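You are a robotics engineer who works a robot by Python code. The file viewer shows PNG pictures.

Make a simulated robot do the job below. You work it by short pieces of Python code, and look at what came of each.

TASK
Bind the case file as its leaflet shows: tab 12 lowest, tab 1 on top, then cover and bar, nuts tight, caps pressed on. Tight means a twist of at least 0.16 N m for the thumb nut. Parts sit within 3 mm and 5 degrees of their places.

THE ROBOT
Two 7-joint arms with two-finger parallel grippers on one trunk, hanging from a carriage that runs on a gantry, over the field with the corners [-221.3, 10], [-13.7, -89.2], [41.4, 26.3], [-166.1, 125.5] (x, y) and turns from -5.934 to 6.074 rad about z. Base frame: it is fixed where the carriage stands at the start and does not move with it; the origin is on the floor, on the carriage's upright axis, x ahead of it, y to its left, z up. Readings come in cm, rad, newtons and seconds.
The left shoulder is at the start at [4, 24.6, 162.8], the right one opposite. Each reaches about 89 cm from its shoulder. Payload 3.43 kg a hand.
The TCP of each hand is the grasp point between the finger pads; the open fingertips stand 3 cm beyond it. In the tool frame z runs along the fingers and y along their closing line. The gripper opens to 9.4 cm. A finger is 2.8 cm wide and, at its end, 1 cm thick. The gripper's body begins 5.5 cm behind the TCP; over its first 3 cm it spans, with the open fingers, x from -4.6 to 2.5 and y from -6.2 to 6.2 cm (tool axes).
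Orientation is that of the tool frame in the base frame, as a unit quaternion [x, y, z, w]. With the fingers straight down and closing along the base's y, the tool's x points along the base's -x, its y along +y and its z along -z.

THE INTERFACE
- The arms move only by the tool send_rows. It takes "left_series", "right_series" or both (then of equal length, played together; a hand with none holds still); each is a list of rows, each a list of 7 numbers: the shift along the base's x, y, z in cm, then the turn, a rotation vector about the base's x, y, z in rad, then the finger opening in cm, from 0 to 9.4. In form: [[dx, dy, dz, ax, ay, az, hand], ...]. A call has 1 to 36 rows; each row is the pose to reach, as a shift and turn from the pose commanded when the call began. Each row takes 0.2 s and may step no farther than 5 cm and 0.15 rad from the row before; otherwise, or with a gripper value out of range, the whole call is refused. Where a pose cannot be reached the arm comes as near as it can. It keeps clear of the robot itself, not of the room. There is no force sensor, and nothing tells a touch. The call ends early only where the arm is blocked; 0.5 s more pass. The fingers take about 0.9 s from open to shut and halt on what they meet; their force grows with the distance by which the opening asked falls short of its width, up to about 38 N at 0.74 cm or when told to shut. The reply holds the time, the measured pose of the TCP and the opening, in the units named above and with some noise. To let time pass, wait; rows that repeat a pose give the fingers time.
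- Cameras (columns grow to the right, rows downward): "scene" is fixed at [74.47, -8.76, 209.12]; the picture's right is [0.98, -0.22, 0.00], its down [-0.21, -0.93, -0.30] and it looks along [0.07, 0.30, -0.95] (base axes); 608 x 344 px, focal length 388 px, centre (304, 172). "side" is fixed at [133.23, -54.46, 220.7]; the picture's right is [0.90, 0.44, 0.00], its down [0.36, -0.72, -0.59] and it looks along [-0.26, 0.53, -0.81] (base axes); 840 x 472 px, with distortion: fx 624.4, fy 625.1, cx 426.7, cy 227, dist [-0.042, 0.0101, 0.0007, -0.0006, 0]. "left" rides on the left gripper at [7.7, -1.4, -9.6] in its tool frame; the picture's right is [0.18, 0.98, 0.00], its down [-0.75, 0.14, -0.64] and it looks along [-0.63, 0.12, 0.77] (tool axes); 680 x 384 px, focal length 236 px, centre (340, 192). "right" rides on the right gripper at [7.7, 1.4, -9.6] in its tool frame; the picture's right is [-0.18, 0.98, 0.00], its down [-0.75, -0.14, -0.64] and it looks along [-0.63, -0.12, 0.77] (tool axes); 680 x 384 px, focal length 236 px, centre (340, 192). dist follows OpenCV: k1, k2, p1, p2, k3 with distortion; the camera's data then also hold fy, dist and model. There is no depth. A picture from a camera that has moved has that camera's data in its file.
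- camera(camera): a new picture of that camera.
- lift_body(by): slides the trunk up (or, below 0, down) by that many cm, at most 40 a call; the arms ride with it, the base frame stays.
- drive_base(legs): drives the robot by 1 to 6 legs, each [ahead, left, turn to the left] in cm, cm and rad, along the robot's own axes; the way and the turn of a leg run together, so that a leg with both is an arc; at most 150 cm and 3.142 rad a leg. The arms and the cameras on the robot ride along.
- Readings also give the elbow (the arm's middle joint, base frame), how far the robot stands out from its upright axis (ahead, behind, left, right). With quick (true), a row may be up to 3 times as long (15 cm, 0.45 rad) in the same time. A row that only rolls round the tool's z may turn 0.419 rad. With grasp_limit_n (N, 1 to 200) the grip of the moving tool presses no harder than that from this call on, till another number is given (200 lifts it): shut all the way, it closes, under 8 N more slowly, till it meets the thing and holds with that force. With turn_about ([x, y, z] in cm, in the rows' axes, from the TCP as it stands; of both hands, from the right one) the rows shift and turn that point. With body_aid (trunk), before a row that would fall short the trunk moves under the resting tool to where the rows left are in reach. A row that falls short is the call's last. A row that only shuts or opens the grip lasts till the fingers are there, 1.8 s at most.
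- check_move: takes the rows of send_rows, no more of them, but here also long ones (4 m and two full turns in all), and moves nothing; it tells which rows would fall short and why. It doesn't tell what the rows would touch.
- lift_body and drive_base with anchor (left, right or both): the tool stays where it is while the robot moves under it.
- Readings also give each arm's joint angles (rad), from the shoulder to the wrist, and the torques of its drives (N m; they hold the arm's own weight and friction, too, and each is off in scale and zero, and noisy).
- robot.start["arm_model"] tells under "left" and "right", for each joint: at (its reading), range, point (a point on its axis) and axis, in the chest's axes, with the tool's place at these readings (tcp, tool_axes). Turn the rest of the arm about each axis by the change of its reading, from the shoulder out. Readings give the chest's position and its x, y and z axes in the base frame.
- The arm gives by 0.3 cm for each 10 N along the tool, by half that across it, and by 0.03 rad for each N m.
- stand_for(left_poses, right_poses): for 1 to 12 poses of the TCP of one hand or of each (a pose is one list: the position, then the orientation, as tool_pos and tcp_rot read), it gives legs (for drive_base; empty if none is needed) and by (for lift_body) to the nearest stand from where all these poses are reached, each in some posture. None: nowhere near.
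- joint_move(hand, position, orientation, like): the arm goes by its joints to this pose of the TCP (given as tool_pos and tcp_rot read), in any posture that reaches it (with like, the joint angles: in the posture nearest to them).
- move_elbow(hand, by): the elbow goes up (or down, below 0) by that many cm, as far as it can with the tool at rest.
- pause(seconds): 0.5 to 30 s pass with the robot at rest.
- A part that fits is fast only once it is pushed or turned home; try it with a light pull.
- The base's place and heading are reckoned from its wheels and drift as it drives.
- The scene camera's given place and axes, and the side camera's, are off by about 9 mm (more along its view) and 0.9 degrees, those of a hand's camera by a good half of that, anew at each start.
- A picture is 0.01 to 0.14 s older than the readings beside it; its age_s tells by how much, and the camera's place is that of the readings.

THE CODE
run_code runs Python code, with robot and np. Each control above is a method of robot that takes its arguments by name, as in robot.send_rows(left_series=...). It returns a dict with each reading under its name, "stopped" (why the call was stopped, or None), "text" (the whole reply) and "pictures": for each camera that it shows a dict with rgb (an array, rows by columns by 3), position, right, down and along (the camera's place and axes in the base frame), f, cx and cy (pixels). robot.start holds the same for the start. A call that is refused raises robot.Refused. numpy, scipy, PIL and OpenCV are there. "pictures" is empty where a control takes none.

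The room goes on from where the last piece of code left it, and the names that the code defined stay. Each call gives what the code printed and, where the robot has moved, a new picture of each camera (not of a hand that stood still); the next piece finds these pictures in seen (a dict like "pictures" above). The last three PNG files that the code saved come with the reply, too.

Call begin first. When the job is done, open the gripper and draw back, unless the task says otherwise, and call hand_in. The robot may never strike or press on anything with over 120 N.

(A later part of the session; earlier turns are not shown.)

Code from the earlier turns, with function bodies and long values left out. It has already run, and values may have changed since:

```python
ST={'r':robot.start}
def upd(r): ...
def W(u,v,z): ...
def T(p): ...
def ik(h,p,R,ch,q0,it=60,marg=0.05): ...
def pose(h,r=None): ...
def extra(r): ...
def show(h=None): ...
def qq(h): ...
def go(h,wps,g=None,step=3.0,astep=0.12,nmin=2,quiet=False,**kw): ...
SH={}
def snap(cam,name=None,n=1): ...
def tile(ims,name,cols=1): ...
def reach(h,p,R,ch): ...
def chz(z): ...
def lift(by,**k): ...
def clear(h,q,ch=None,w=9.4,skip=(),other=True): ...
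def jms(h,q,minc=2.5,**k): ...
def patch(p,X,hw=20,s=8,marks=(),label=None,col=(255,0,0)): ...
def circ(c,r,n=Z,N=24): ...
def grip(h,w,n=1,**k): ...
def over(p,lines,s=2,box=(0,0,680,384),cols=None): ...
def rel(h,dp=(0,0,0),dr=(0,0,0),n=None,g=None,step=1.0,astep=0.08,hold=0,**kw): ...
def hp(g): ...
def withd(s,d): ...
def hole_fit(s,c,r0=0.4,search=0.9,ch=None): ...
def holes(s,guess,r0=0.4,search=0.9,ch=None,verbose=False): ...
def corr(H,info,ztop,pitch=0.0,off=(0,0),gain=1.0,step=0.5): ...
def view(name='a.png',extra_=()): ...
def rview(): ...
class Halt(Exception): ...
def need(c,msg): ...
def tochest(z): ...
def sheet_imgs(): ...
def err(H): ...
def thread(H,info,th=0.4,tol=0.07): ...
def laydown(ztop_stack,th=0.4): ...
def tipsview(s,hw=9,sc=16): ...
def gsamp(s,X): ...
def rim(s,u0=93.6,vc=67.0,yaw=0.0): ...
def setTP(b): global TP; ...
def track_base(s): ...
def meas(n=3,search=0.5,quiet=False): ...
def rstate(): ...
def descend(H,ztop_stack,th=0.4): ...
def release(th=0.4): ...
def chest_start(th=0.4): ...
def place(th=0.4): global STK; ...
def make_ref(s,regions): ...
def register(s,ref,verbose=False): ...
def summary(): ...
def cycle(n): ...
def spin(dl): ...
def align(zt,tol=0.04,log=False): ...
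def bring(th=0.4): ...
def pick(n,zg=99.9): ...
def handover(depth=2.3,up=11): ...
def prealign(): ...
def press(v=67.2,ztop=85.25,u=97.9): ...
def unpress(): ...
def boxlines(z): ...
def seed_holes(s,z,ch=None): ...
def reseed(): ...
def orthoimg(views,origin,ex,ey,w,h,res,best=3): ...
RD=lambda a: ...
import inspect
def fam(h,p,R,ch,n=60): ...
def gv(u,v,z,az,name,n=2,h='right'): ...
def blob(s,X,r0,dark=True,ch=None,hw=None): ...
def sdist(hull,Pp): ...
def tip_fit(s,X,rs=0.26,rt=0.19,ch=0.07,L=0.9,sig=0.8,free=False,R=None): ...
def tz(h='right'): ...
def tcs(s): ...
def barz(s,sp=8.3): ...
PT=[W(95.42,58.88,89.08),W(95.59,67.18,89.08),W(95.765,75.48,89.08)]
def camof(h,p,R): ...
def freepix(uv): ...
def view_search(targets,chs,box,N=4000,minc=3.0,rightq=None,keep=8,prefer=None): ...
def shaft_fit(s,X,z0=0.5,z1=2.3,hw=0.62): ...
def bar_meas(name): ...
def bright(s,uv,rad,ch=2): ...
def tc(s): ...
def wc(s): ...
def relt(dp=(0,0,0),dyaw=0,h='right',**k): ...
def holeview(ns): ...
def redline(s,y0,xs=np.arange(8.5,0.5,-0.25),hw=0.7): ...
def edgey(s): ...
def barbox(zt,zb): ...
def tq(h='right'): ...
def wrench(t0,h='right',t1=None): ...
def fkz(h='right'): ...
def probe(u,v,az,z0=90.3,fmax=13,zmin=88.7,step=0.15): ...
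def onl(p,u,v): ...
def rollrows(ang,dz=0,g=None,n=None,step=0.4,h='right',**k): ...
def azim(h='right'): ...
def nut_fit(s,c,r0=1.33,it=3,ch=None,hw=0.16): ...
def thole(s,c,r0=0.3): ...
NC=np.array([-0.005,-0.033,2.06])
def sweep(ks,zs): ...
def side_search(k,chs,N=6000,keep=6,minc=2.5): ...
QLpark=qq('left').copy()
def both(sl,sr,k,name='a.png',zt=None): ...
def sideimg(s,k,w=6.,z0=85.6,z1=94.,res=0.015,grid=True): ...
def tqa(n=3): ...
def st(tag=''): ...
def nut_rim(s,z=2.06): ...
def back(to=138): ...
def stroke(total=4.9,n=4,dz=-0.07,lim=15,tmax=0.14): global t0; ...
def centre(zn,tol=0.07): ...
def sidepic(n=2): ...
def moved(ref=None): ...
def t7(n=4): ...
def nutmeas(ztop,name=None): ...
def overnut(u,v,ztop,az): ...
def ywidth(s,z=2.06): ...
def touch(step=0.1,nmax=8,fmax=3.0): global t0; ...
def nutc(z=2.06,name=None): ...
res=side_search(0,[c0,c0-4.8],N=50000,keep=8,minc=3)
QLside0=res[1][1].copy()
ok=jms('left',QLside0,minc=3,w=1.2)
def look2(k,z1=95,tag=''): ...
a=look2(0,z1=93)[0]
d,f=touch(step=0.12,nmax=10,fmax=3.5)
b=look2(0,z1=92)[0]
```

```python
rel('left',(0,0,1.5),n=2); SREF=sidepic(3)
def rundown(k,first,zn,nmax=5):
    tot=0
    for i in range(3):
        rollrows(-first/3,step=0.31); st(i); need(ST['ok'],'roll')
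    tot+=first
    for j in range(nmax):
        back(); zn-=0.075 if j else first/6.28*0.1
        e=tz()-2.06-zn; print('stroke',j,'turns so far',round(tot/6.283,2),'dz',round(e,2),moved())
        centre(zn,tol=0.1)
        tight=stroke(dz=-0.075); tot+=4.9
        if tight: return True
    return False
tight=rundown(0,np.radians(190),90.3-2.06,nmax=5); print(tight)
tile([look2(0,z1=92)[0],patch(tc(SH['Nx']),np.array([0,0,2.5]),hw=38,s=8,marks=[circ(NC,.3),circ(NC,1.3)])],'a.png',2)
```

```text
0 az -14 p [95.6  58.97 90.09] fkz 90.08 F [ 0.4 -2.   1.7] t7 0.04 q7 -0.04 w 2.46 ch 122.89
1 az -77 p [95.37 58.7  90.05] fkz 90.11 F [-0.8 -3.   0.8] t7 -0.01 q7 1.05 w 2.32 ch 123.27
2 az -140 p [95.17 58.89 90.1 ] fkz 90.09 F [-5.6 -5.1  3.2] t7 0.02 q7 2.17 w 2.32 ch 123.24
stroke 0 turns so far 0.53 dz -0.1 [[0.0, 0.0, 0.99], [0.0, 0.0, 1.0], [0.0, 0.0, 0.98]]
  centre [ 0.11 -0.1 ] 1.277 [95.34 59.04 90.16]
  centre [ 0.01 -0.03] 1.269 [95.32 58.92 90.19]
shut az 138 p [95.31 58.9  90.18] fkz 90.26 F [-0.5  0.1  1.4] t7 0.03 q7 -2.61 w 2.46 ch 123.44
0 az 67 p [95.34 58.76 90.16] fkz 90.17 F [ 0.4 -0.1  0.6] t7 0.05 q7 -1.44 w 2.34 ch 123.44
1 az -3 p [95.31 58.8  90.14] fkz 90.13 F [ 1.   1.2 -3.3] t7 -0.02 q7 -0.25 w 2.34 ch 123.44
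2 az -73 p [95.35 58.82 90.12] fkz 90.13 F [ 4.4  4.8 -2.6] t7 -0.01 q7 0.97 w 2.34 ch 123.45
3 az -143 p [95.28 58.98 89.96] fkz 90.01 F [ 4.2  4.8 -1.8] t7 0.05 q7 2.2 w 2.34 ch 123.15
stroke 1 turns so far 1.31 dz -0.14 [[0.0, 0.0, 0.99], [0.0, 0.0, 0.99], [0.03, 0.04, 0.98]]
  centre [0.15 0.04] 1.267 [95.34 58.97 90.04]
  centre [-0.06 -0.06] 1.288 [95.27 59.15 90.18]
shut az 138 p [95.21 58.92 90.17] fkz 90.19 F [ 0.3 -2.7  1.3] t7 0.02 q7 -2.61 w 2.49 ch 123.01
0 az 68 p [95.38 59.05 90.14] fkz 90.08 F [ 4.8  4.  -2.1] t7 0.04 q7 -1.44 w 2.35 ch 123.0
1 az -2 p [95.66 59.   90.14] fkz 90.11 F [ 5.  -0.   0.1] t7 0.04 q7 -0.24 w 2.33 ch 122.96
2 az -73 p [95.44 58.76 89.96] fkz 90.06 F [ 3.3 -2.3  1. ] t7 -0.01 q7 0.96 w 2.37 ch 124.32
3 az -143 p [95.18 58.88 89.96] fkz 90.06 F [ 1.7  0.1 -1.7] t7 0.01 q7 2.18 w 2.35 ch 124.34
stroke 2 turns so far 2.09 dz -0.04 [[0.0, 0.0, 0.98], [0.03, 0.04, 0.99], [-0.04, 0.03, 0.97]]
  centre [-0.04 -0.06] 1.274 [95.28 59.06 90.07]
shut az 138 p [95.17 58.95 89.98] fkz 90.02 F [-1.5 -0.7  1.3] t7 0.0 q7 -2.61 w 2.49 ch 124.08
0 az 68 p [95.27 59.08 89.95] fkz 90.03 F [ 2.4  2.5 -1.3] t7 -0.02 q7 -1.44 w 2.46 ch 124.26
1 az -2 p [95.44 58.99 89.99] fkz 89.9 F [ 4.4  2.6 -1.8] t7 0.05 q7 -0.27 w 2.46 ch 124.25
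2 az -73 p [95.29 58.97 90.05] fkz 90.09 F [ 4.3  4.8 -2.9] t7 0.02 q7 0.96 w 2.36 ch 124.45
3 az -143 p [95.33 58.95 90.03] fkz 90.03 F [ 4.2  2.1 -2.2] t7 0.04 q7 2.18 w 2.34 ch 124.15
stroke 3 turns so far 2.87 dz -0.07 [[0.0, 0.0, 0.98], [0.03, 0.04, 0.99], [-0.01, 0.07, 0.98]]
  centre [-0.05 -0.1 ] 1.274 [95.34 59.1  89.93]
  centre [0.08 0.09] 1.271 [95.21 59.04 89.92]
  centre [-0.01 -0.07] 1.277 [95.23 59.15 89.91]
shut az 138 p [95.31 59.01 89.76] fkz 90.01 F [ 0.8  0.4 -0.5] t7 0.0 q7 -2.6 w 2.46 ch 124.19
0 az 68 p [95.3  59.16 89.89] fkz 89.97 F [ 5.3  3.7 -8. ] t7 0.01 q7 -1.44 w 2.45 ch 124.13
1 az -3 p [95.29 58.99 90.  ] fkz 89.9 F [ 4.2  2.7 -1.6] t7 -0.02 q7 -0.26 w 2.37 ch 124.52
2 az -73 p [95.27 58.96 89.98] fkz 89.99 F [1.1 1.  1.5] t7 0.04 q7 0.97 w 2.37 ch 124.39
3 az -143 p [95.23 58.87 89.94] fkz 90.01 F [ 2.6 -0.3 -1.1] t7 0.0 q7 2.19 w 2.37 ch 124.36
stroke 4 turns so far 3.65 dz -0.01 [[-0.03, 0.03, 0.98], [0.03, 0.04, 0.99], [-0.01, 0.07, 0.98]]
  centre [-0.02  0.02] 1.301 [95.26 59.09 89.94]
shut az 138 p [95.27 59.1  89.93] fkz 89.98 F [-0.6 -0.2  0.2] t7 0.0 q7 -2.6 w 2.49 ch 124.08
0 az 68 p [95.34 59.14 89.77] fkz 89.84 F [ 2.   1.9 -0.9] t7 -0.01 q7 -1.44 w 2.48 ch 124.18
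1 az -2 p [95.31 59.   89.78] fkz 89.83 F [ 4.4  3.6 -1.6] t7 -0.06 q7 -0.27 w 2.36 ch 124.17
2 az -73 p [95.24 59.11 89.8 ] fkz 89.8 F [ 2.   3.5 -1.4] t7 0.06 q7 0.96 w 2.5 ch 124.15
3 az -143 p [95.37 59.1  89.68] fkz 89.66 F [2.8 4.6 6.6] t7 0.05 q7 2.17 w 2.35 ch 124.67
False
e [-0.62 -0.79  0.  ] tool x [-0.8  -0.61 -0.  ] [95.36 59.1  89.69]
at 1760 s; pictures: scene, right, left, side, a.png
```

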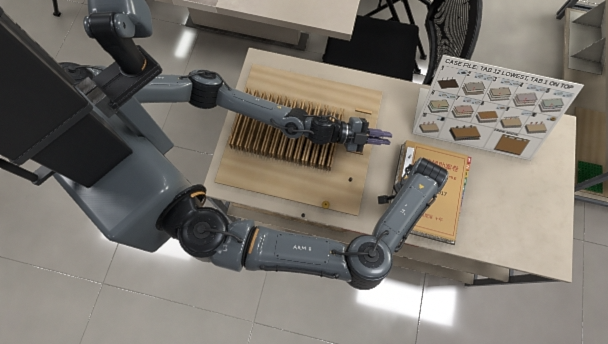

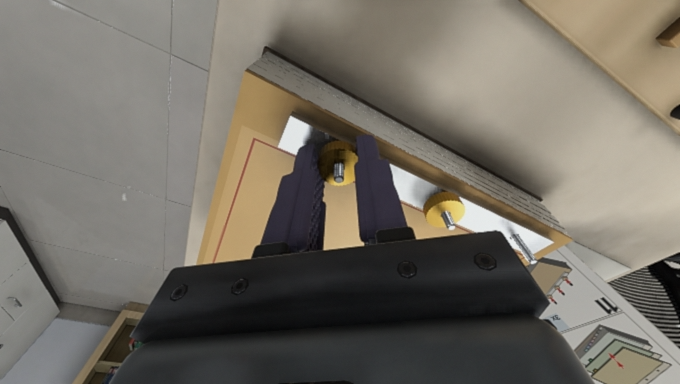

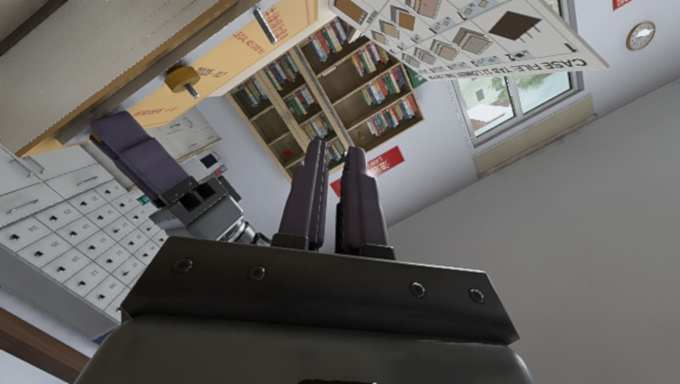

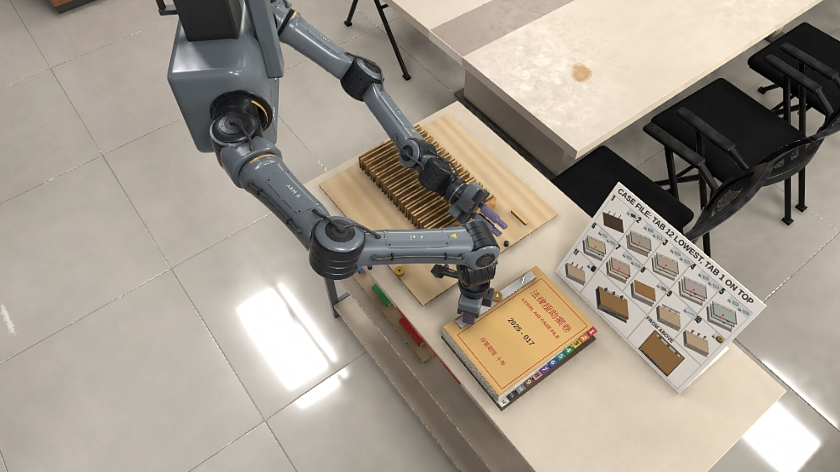

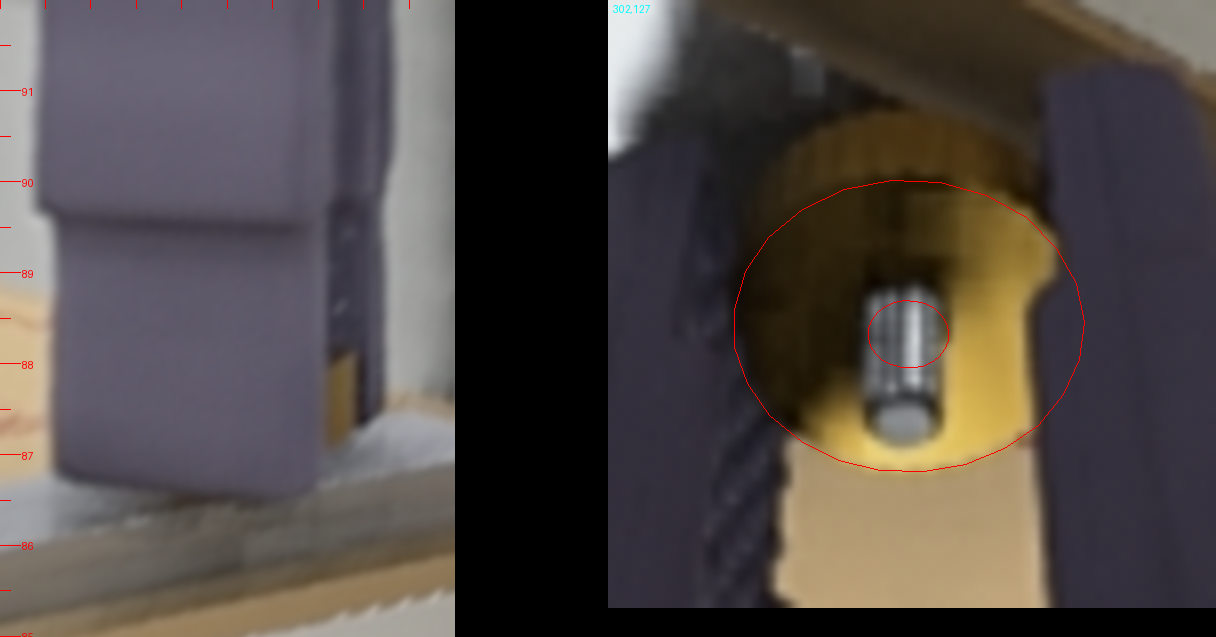

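```python
def tighten(target=0.30,lim=30,nmax=30,step=0.06):
    grip('right',0,grasp_limit_n=lim); print('shut',t7(2),ST['r']['right_width']); best=0
    for i in range(nmax):
        rollrows(-step,n=1); a=tq()[6]; m,v=t7(2); m=(2*m+a)/3; best=max(best,m); print(i,round(azim(),1),round(m,2),ST['r']['right_width'],moved() if (m>0.2 or i%5==0) else '')
        if m>=target: return m
    return best
grip('right',3.7); lift(0.15); back(); centre(87.8,tol=0.1)
a=look2(0,z1=92)[0]
m=tighten(); print(m)
tile([a],'a.png')
```

```text
centre [ 0.12 -0.12] 1.285 [95.46 59.11 89.94]
  centre [0.06 0.03] 1.287 [95.34 58.97 90.  ]
e [-0.62 -0.79  0.  ] tool x [-0.74  0.67 -0.  ] [95.34 58.98 90.  ]
shut (-0.005, [0.0, -0.01]) 2.43
0 134.9 0.02 2.38 [[-0.03, 0.03, 0.97], [0.03, 0.04, 0.99], [-0.01, 0.07, 0.98]]
1 131.2 -0.03 2.37 
2 128.4 0.17 2.35 
3 124.7 0.25 2.35 [[-0.03, 0.03, 0.98], [0.03, 0.04, 0.99], [-0.01, 0.07, 0.98]]
4 121.7 0.24 2.35 [[-0.03, 0.03, 0.98], [0.03, 0.04, 0.99], [-0.01, 0.07, 0.98]]
5 118.4 0.34 2.38 [[-0.03, 0.03, 0.98], [0.03, 0.04, 0.99], [-0.01, 0.07, 0.98]]
0.34
at 1779 s; pictures: scene, right, side, a.png
```

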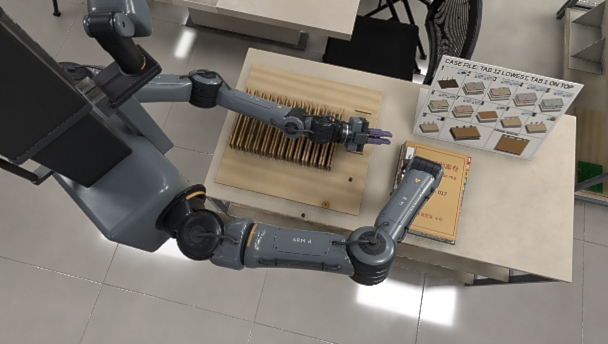

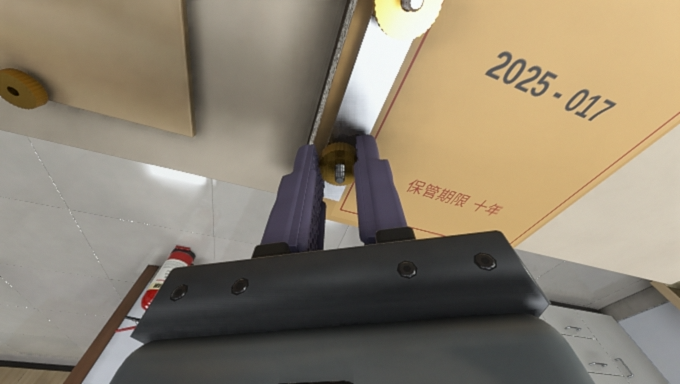

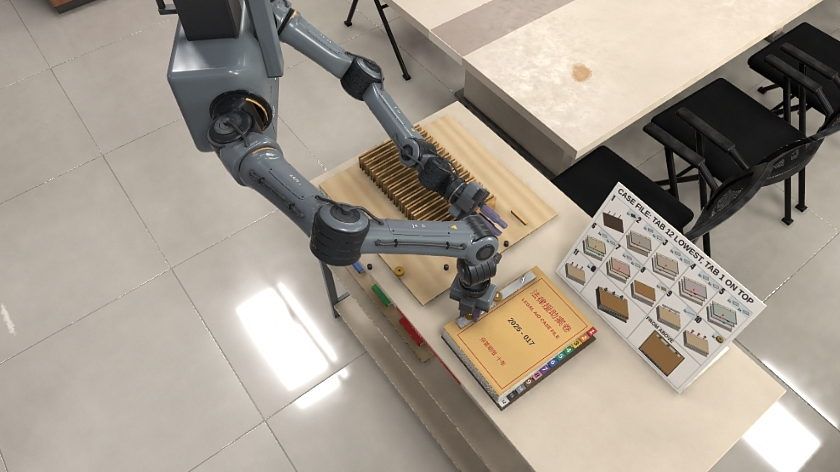

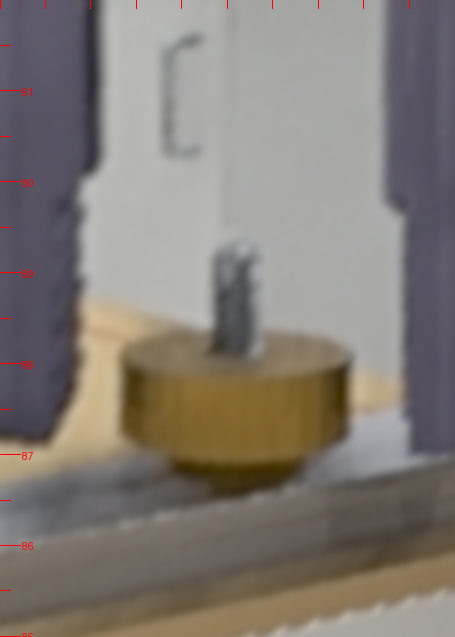

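```python
grip('right',3.8); lift(5.5)
ok=jms('left',QLpark,minc=3,w=1.2); need(ok,'left')
rollrows(np.radians(-75-azim()))
overnut(71.9,54.6,82.15,-80); show('right')
```

```text
nut [ 0.262 -0.285  6.55 ] 0.315 [ 0.325 -0.299  6.55 ] 1.275 z by size 6.9 [72.06 54.84 88.7 ]
  nut [ 0.03  -0.227  4.21 ] 0.312 [ 0.058 -0.211  4.21 ] 1.273 z by size 4.53 [72.07 54.49 86.36]
  nut [ 0.018 -0.078  4.24 ] 0.312 [ 0.192 -0.045  4.24 ] 1.372 z by size 3.54 [72.17 54.56 86.39]
  nut [ 0.097 -0.025  1.93 ] 0.303 [ 0.141 -0.027  1.93 ] 1.288 z by size 2.06 [72.25 54.46 84.08]
right p [72.252 54.461 84.08 ] z [-0.006 -0.004 -1.   ] y [-0.985 -0.173  0.007] w 4.05 q [1.356, 1.147, -1.848, 2.046, -1.183, -0.283, 1.71] elb [ 82.955  30.35  122.03 ]
chest z 126.22 t 1794.7
at 1795 s; pictures: scene, right, left, side, a.png
```

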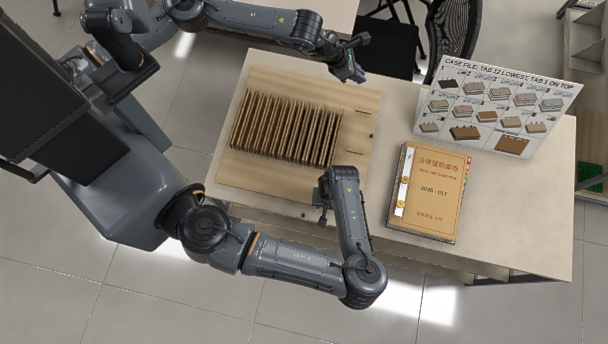

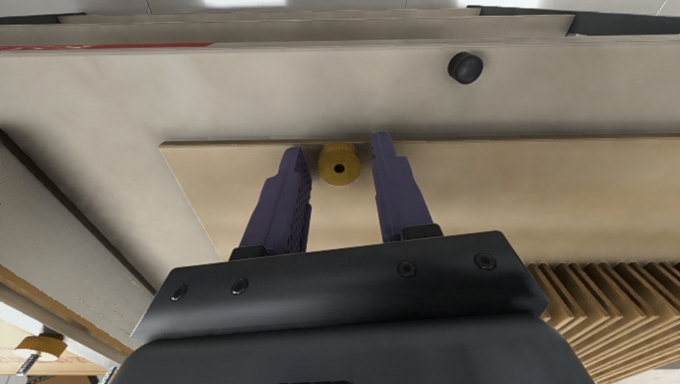

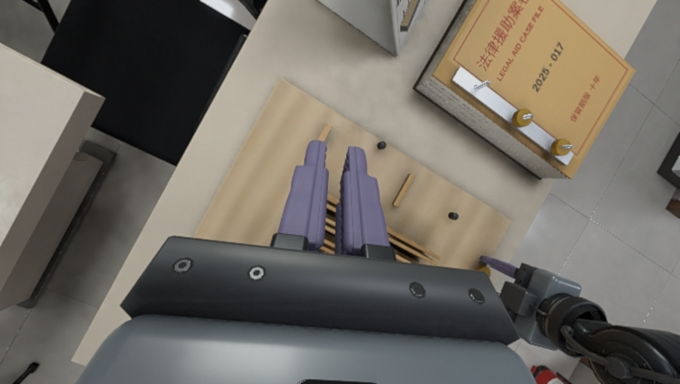

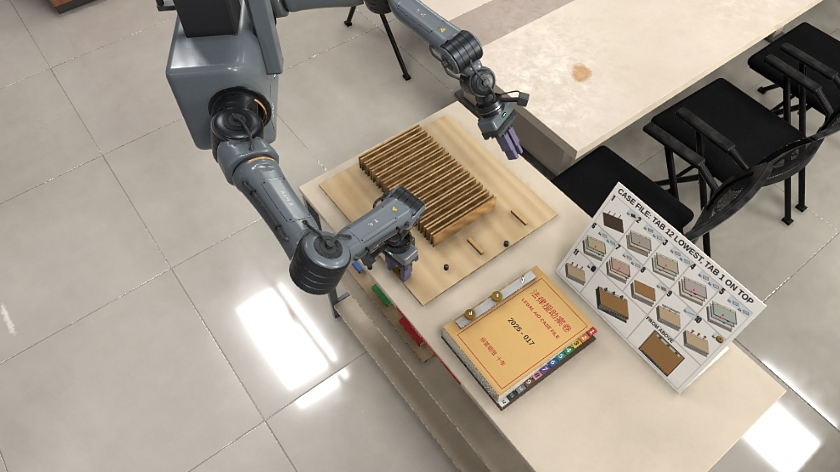

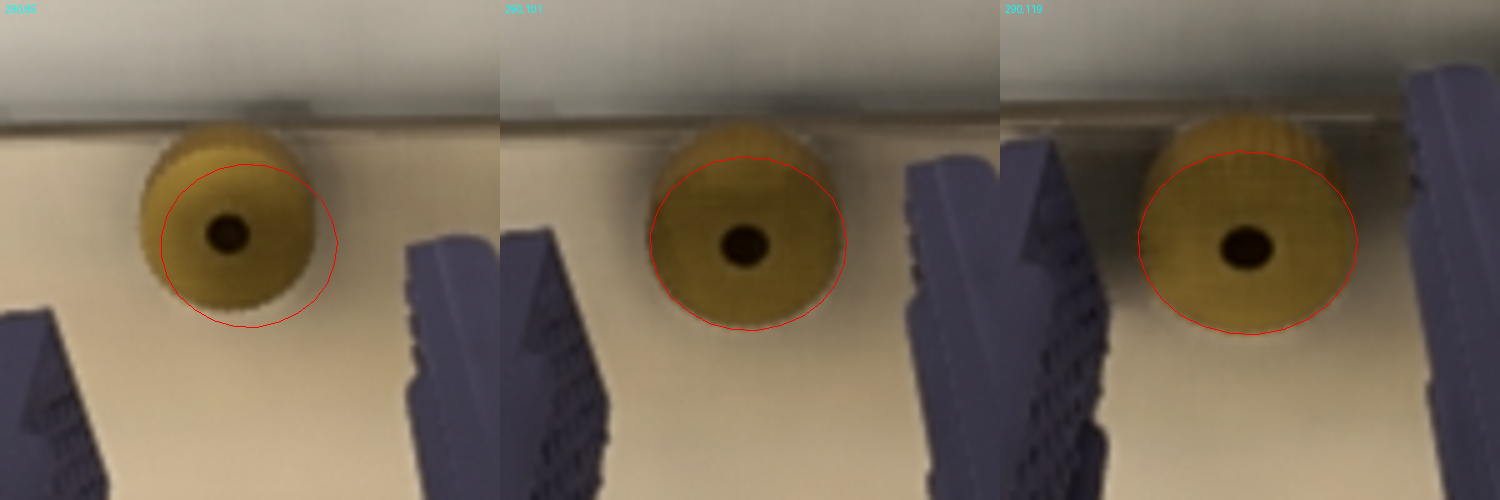

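```python
d,f=touch(nmax=8,fmax=3.5); need(f is not None,'no touch')
lift(f*0.04+0.37)
for it in range(4):
    s,c=nutc(); e=c[:2]-NC[:2]
    if abs(e[0])<0.05 and abs(e[1])<0.12: break
    relt((*(0.6*e),0),n=2)
grip('right',0,grasp_limit_n=15); s1,c=nutc(); print(ST['r']['right_width'])
lift(4); s2,c=nutc(name='NC4')
tile([patch(tc(x),np.array([0,0,2.1]),hw=45,s=6,marks=[circ(NC,1.3),circ(NC,.3)]) for x in (s,s2)],'a.png',2)
for c_ in (120,122,124,126,128):
    for z in (95,90):
        q,ok=ik('right',np.r_[PT[2][:2],z],RD(0),chz(c_),[1.6,0.5,-2.15,0.7,-1.2,0.45,-0.2],150); print(c_,z,ok,q.round(2),round(reach('right',np.r_[PT[2][:2],z],RD(0),chz(c_)),1))
print([clear('right',ik('right',np.r_[PT[2][:2],90],RD(a),chz(122),[1.6,0.5,-2.15,0.7,-1.2,0.45,-0.2-np.radians(a)],150)[0],chz(122),w=3.8,skip=('posts','stack','small','table'),other=False) for a in (135,110,90,70,45,0)])
```

```text
0.1 z 84.12 84.07 F [ 0.1 -0.3 -0. ]
   0.2 z 84.13 83.96 F [ 0.1 -0.1 -0.3]
   0.3 z 83.79 83.83 F [ 0.3 -0.5  0.1]
   0.4 z 84.03 83.77 F [-0.   0.8  0.8]
   0.5 z 84.02 83.83 F [-0.2 -0.3  3. ]
   0.6 z 84.02 83.88 F [-0.  -0.   5.6]
  nut [-0.036 -0.045  2.06 ] 0.312 [72.31 54.48 84.08]
  nut [-0.031 -0.037  2.06 ] 0.307 [72.32 54.47 84.08]
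2.4
  nut [-0.038 -0.035  2.06 ] 0.315 [72.27 54.51 88.21]
120 95 True [ 1.72  0.35 -2.37  0.46 -1.34  0.73 -0.4 ] 64.2
120 90 True [ 1.63  0.36 -2.34  0.45 -1.25  0.69 -0.36] 64.9
122 95 True [ 1.69  0.36 -2.35  0.47 -1.3   0.7  -0.38] 64.4
122 90 True [ 1.59  0.34 -2.35  0.42 -1.21  0.71 -0.34] 65.2
124 95 True [ 1.65  0.36 -2.34  0.46 -1.27  0.69 -0.37] 64.7
124 90 True [ 1.55  0.33 -2.38  0.38 -1.17  0.73 -0.32] 65.7
126 95 True [ 1.61  0.35 -2.35  0.43 -1.23  0.7  -0.35] 65.0
126 90 True [ 1.5   0.3  -2.42  0.34 -1.11  0.77 -0.29] 66.1
128 95 True [ 1.57  0.33 -2.36  0.4  -1.19  0.72 -0.33] 65.4
128 90 True [ 1.46  0.28 -2.48  0.3  -1.04  0.82 -0.23] 66.7
[(7.1, 'lf1'), (5.1, 'lf2'), (4.9, 'lf2'), (5.7, 'lf2'), (7.3, 'lf1'), (6.7, 'lf1')]
at 1804 s; pictures: scene, right, left, side, a.png
```

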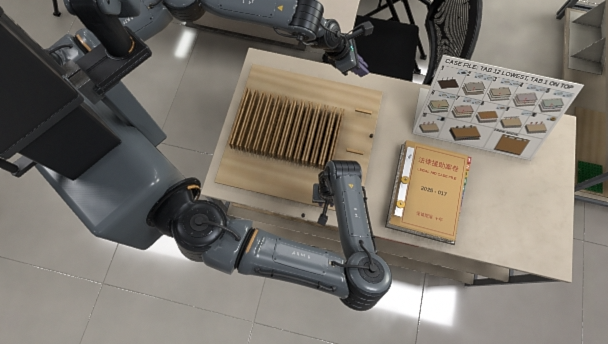

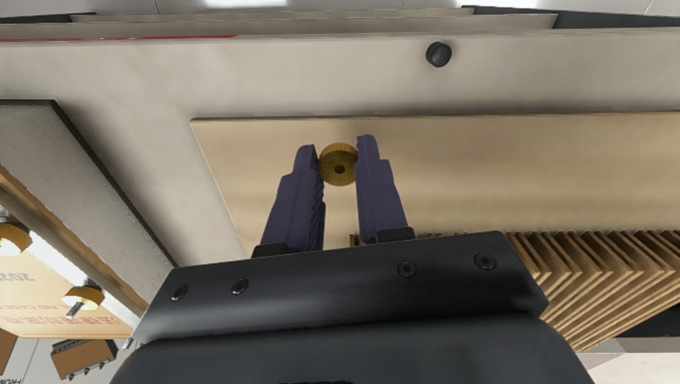

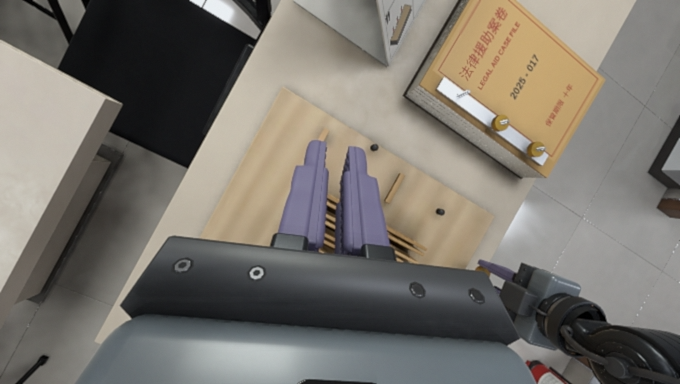

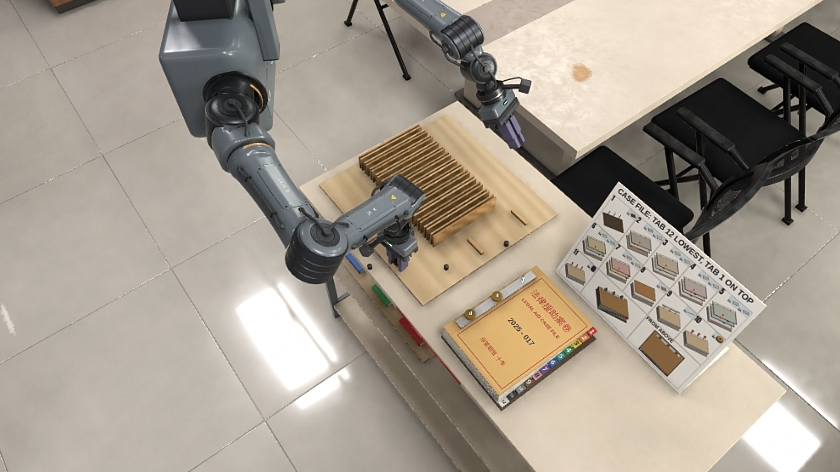

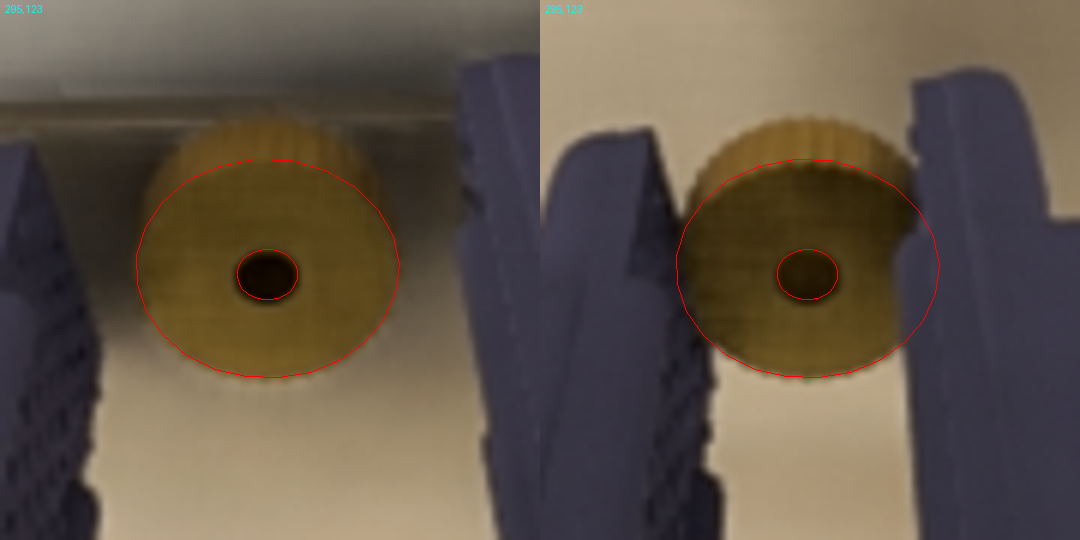

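```python
lift(97-tz())
r=upd(robot.drive_base(legs=[[0,0,0.22]])); print(extra(r),r['robot x, y, heading']); show('right'); show('left')
r=go('right',[(W(85,68,96.5),RD(-30)),(W(95.7,75.55,95.2),RD(0))],step=2.5,astep=.14); need(ST['ok'],'m')
c=ST['r']['chest position'][2]; lift(129-c,anchor='right'); rollrows(np.radians(100)); show('right')
s=snap('right','Nx',2); print(nutc()[1])
over(s,[circ(x,.2) for x in PT],2).save('a.png')
c0=ST['r']['chest position'][2]
res=side_search(2,[c0,c0-4.8],N=60000,keep=8,minc=3)
```

```text
[] [40.95, 25.93, 0.801]
right p [68.335 64.115 96.93 ] z [-0.006 -0.004 -1.   ] y [-0.925 -0.379  0.007] w 2.4 q [1.347, 1.147, -1.841, 2.044, -1.182, -0.286, 1.709] elb [ 83.517  42.738 134.51 ]
chest z 139.2 t 1807.9
left p [ 61.113  98.628 119.47 ] z [ 0.51   0.288 -0.81 ] y [ 0.542 -0.839  0.044] w 1.17 q [1.735, -0.101, -1.824, 0.983, -0.853, 0.035, -1.051] elb [ 20.389  81.896 143.61 ]
chest z 139.2 t 1807.9
right p [95.703 75.607 95.24 ] z [ 0.003  0.001 -1.   ] y [0.985 0.172 0.003] w 2.4 q [1.7, 0.867, -2.206, 0.948, -1.169, 0.372, -1.939] elb [ 80.959  51.91  130.86 ]
chest z 129.49 t 1814.7
  nut [-0.116  0.042  2.06 ] 0.254 [95.57 75.65 95.29]
[-0.116  0.042  2.06 ]
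280
at 1816 s; pictures: scene, right, left, side, a.png
```

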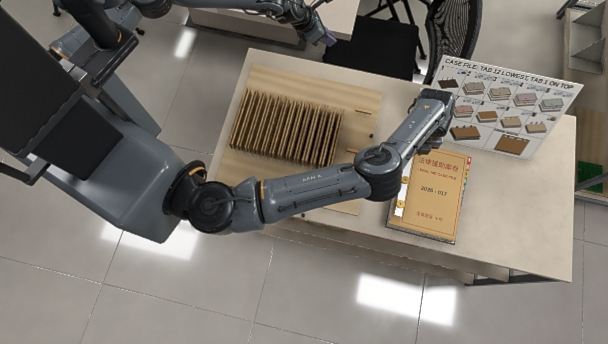

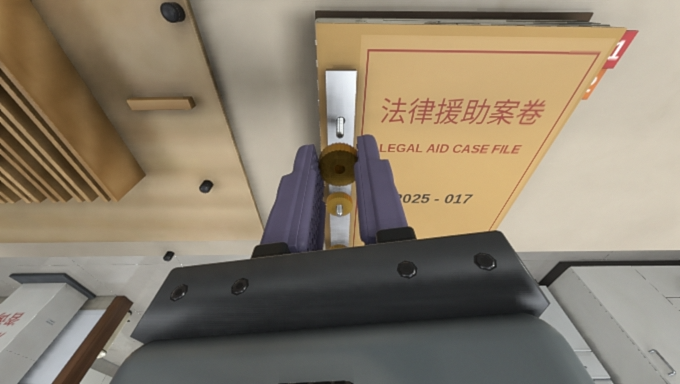

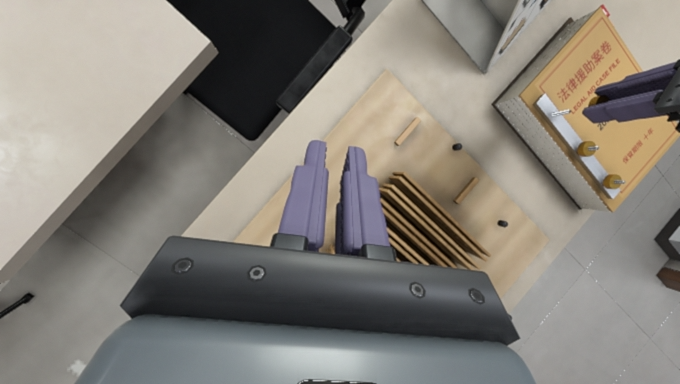

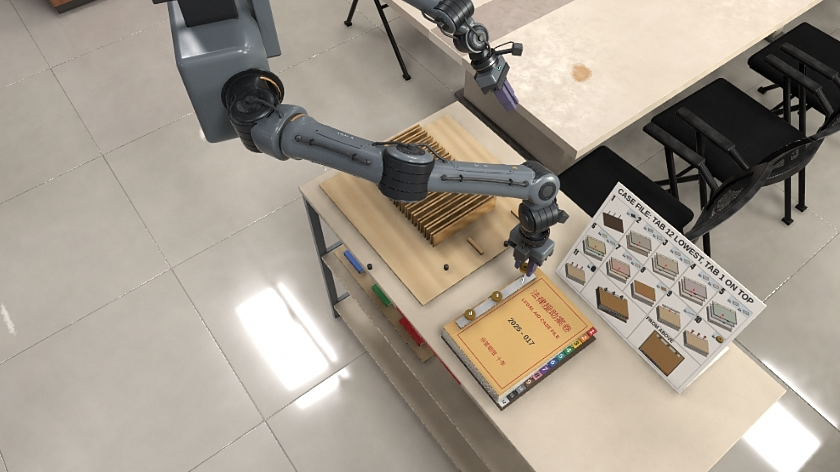

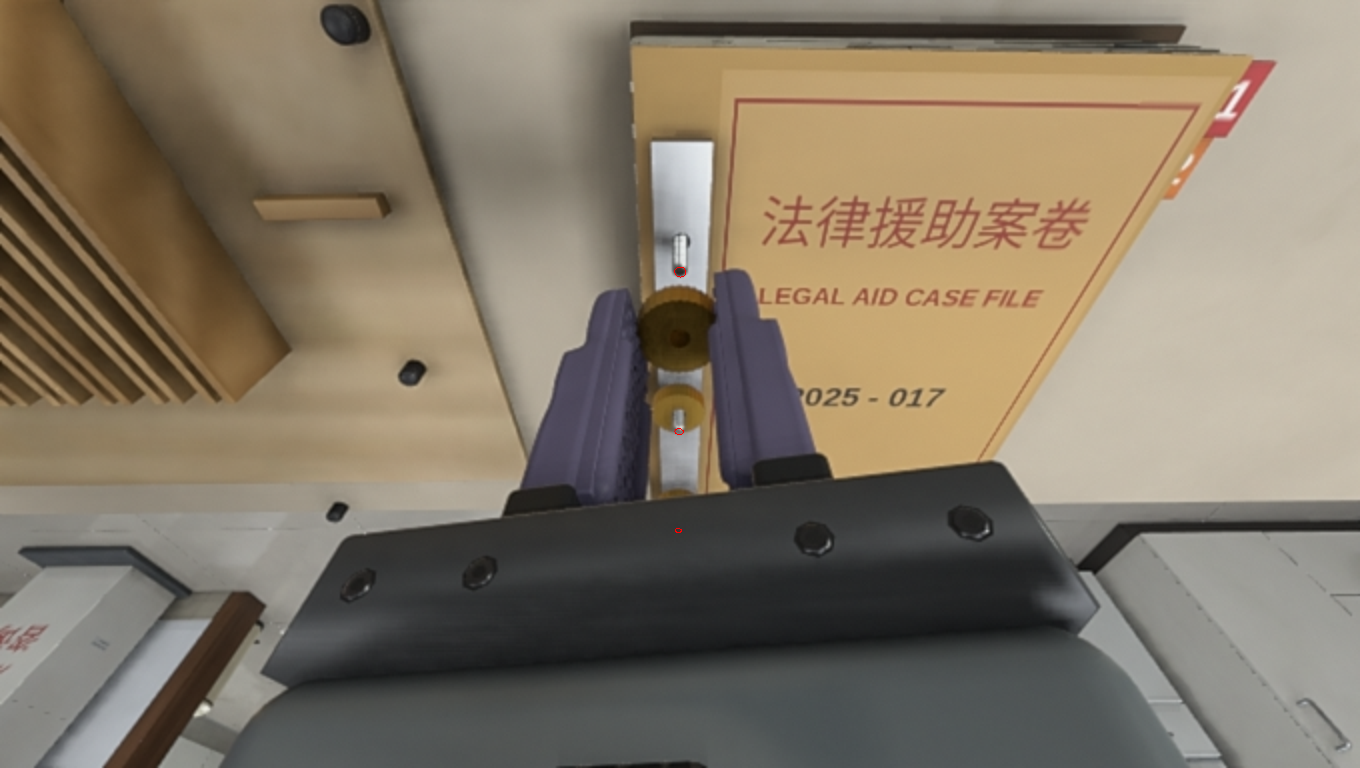

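```python
src=inspect.getsource(side_search).replace("W(rng.uniform(70,80),rng.uniform(52,82),rng.uniform(92,104))","W(rng.uniform(62,74),rng.uniform(52,84),rng.uniform(94,106))").replace(">65.5",">63.5").replace("out[:120]","out[:250]")
exec(src)
res=side_search(2,[c0,c0-4.8],N=40000,keep=8,minc=3)
```

```text
1736
0 C [65.  58.7 99.1] tcp [ 73.7  63.7 107. ] d 36.6 el 17 [ 0.69 -0.2  -1.48  1.29  0.23  0.13  1.34] 10.5 [620.  48.] (5.3, 'rack')
1 C [64.  59.8 96. ] tcp [ 74.8  59.2 102.7] d 36.2 el 12 [ 0.82 -0.26 -1.45  1.14 -0.26  0.23  1.17] 12.2 [614. 138.] (4.7, 'rack')
2 C [62.2 60.6 95.6] tcp [ 72.7  59.7 102.6] d 37.3 el 11 [ 0.86 -0.18 -1.53  1.24 -0.16  0.23  1.19] 13.7 [616. 114.] (4.2, 'rack')
3 C [62.5 56.9 95.5] tcp [ 73.5  55.8 101.8] d 38.7 el 10 [ 0.53 -0.27 -1.22  1.31 -0.43 -0.13  0.69] 15.2 [611. 103.] (4.4, 'rack')
4 C [62.7 62.7 98.4] tcp [ 72.8  65.  105.8] d 36.8 el 15 [ 0.66 -0.18 -1.22  1.27 -0.27  0.18  1.11] 10.4 [590.  62.] (6.2, 'rack')
5 C [ 63.5  83.8 102.8] tcp [ 74.2  79.9 108.6] d 36.2 el 23 [ 0.79 -0.22 -1.41  1.13  0.45 -0.09 -0.49] 7.7 [67. 65.] (9.8, 'other')
6 C [ 65.2  57.3 100.9] tcp [ 75.8  59.4 107.5] d 37.7 el 19 [ 0.83 -0.25 -1.48  1.34 -0.05 -0.12  1.25] 11.3 [611.  65.] (7.7, 'rack')
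7 C [ 64.6  57.5 100.1] tcp [ 74.2  61.6 107.3] d 37.7 el 18 [ 0.57 -0.24 -1.26  1.31 -0.11  0.08  1.15] 11.3 [612.  90.] (6.1, 'rack')
at 1816 s; pictures: none, as the robot has not moved
```

```python
QLside2=res[1][1].copy(); QLpark2=qq('left').copy()
rollrows(np.radians(116-azim()))
ok=jms('left',QLside2,minc=3,w=1.2); need(ok,'left'); show('left'); show('right')
print(clear('left',qq('left'),chz(ST['r']['chest position'][2]-5),w=1.2,other=False))
tile(look2(2,z1=95.5),'a.png',2)
```

```text
left p [ 74.773  59.164 103.02 ] z [ 0.889 -0.456 -0.041] y [ 0.4    0.817 -0.415] w 1.17 q [0.824, -0.26, -1.431, 1.152, -0.276, 0.225, 1.166] elb [ 22.381  71.379 107.94 ]
chest z 129.57 t 1819.2
right p [95.628 75.626 95.25 ] z [ 0.004 -0.001 -1.   ] y [0.898 0.439 0.003] w 2.4 q [1.7, 0.867, -2.206, 0.948, -1.168, 0.37, -2.222] elb [ 81.03  51.9  130.76]
chest z 129.57 t 1819.2
(4.6, 'rack')
e [ 0.45 -0.89  0.  ] tool x [-0.44  0.9  -0.  ] [95.64 75.65 95.27]
at 1820 s; pictures: scene, right, left, side, a.png
```

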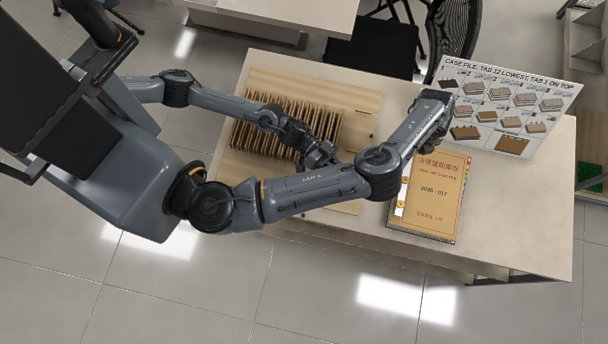

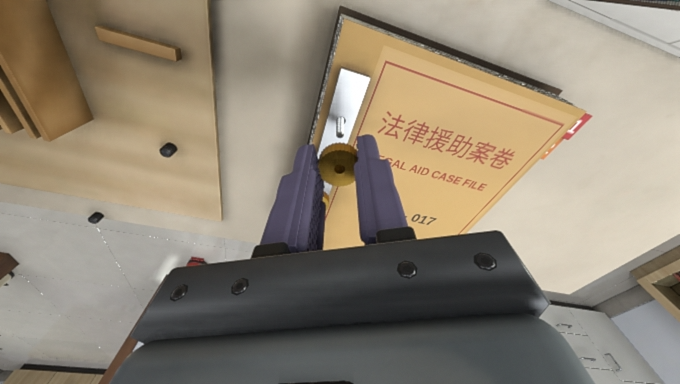

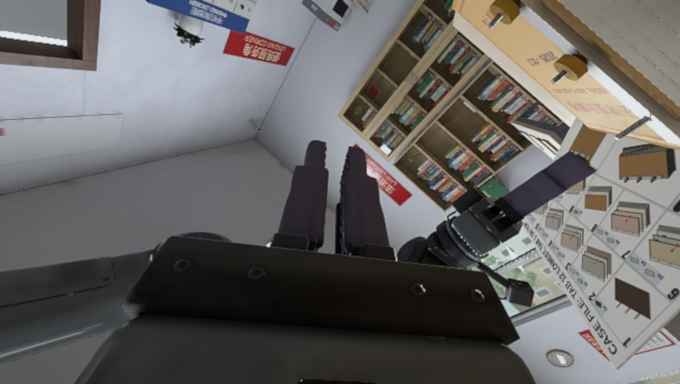

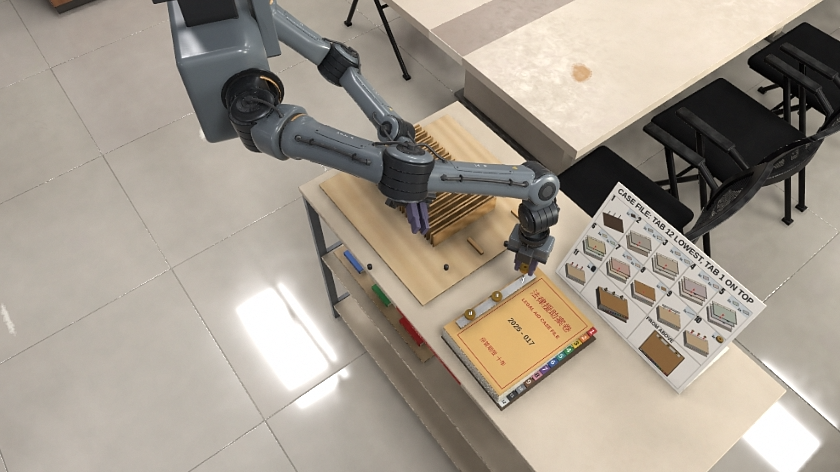

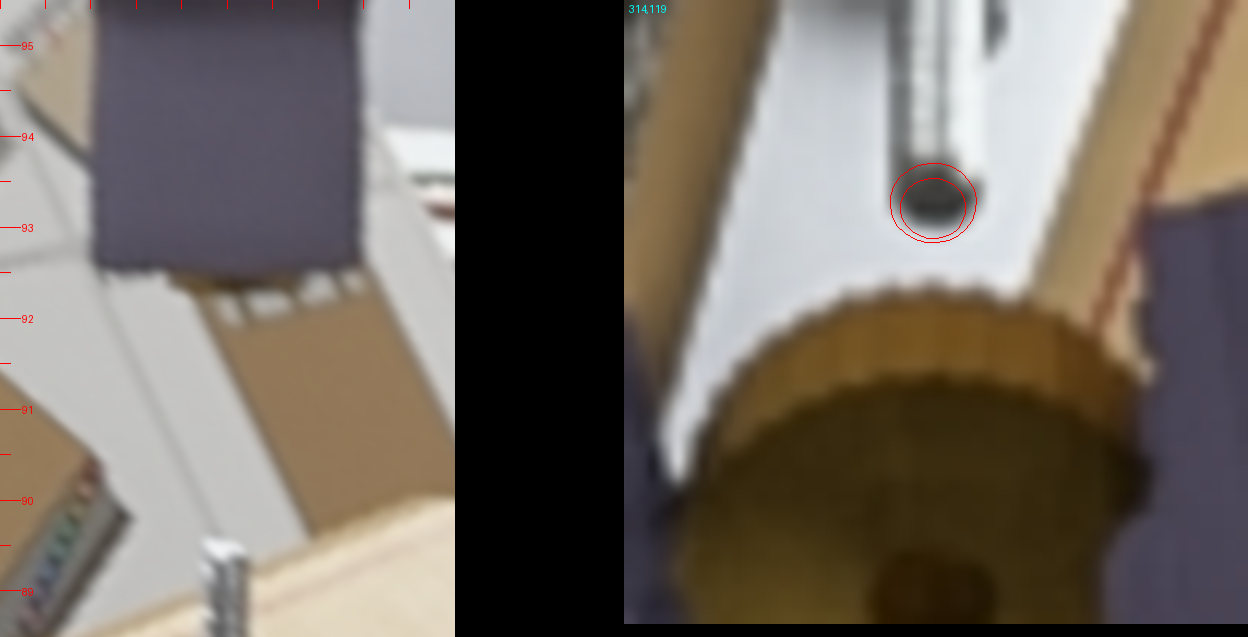

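```python
relt((0.07,0,0),n=2)
tile(look2(2,z1=95.5),'a.png',2)
```

```text
e [ 0.45 -0.89  0.  ] tool x [-0.44  0.9  -0.  ] [95.5  75.43 95.28]
at 1822 s; pictures: scene, side, a.png
```

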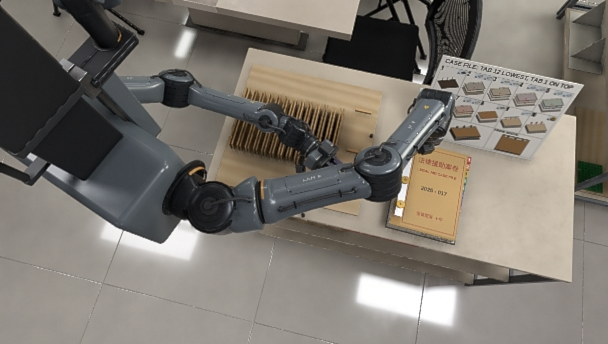

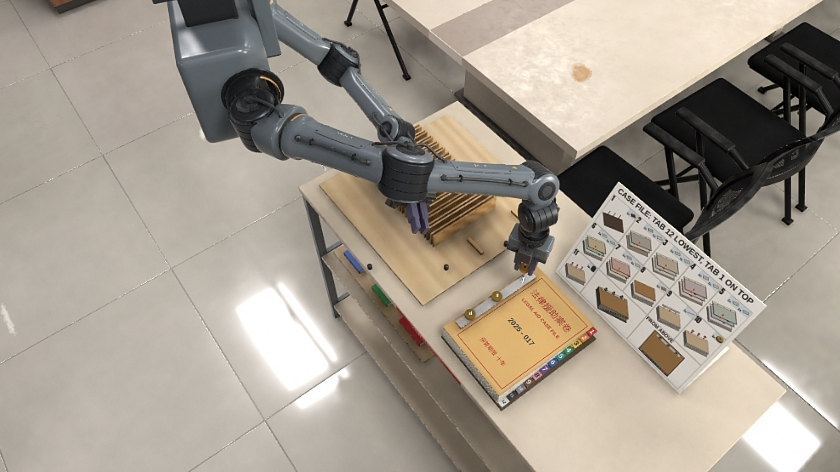

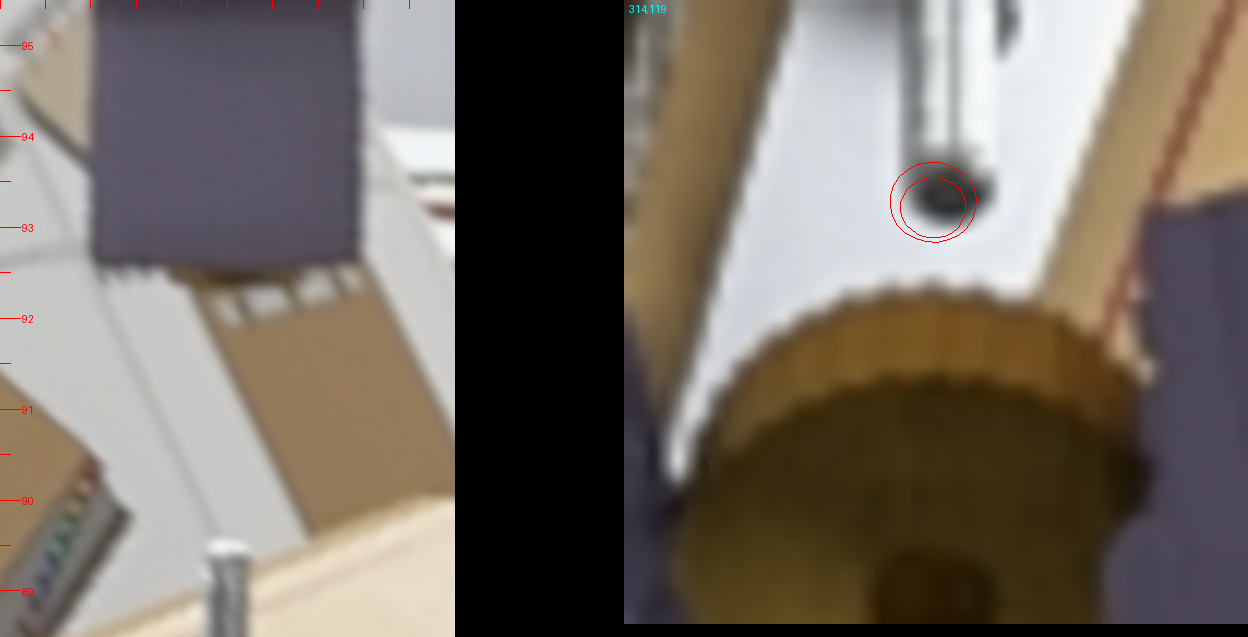

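```python
relt((0.07,0.06,0),n=2)
tile(look2(2,z1=95.5),'a.png',2)
```

```text
e [ 0.45 -0.89  0.  ] tool x [-0.44  0.9  -0.  ] [95.66 75.69 95.18]
at 1824 s; pictures: scene, side, a.png
```

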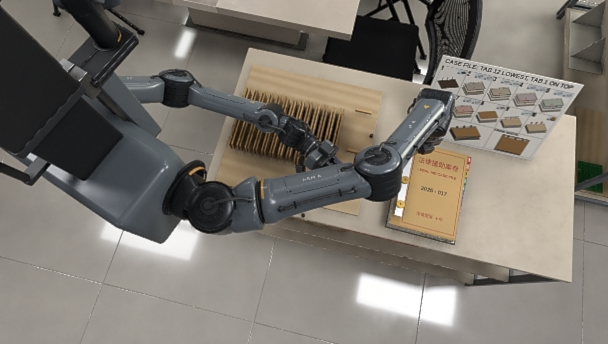

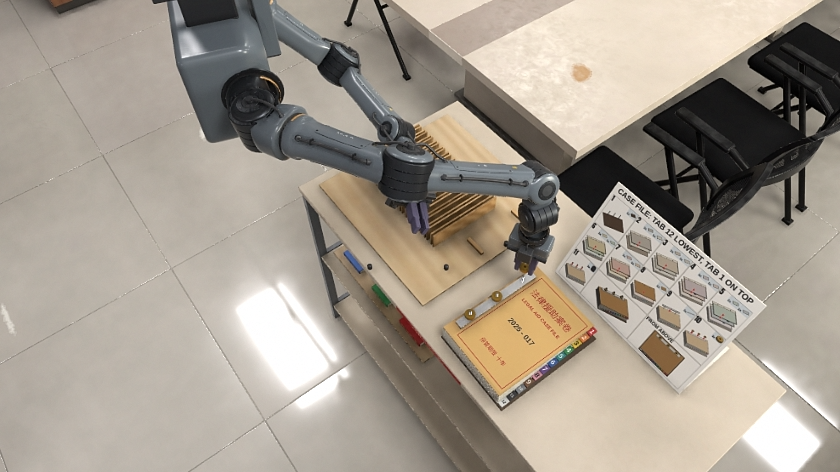

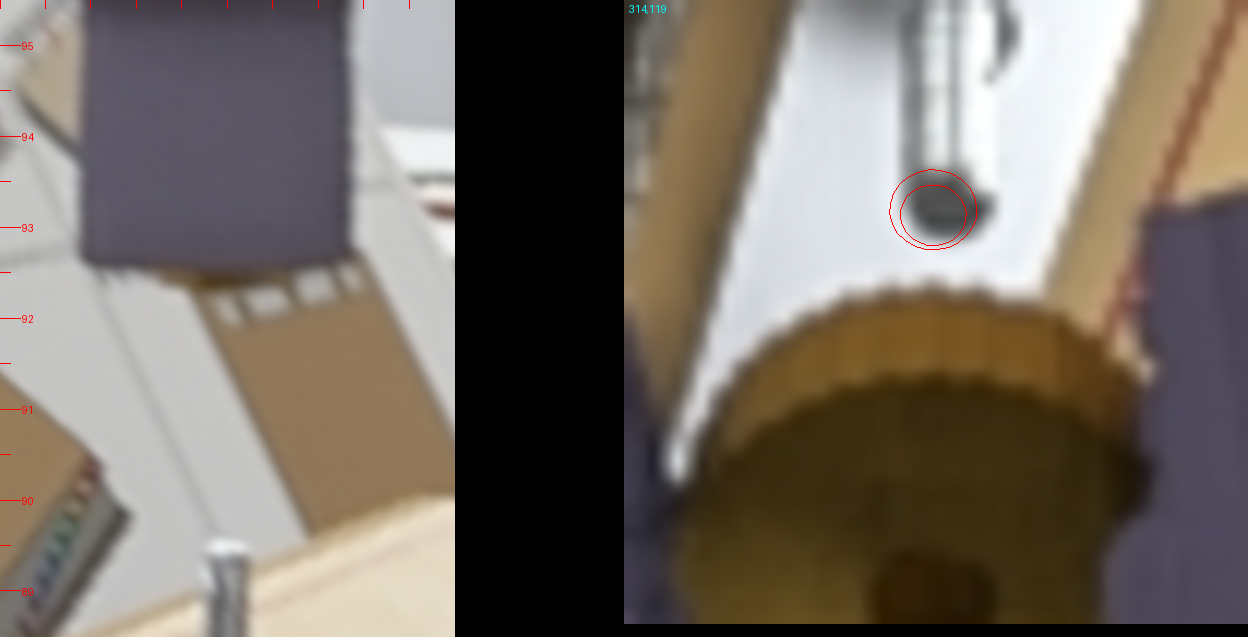

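```python
relt((0.0,0.05,0),n=2)
tile(look2(2,z1=95.5),'a.png',2)
```

```text
e [ 0.45 -0.89  0.  ] tool x [-0.44  0.9  -0.  ] [95.63 75.63 95.24]
at 1825 s; pictures: scene, side, a.png
```

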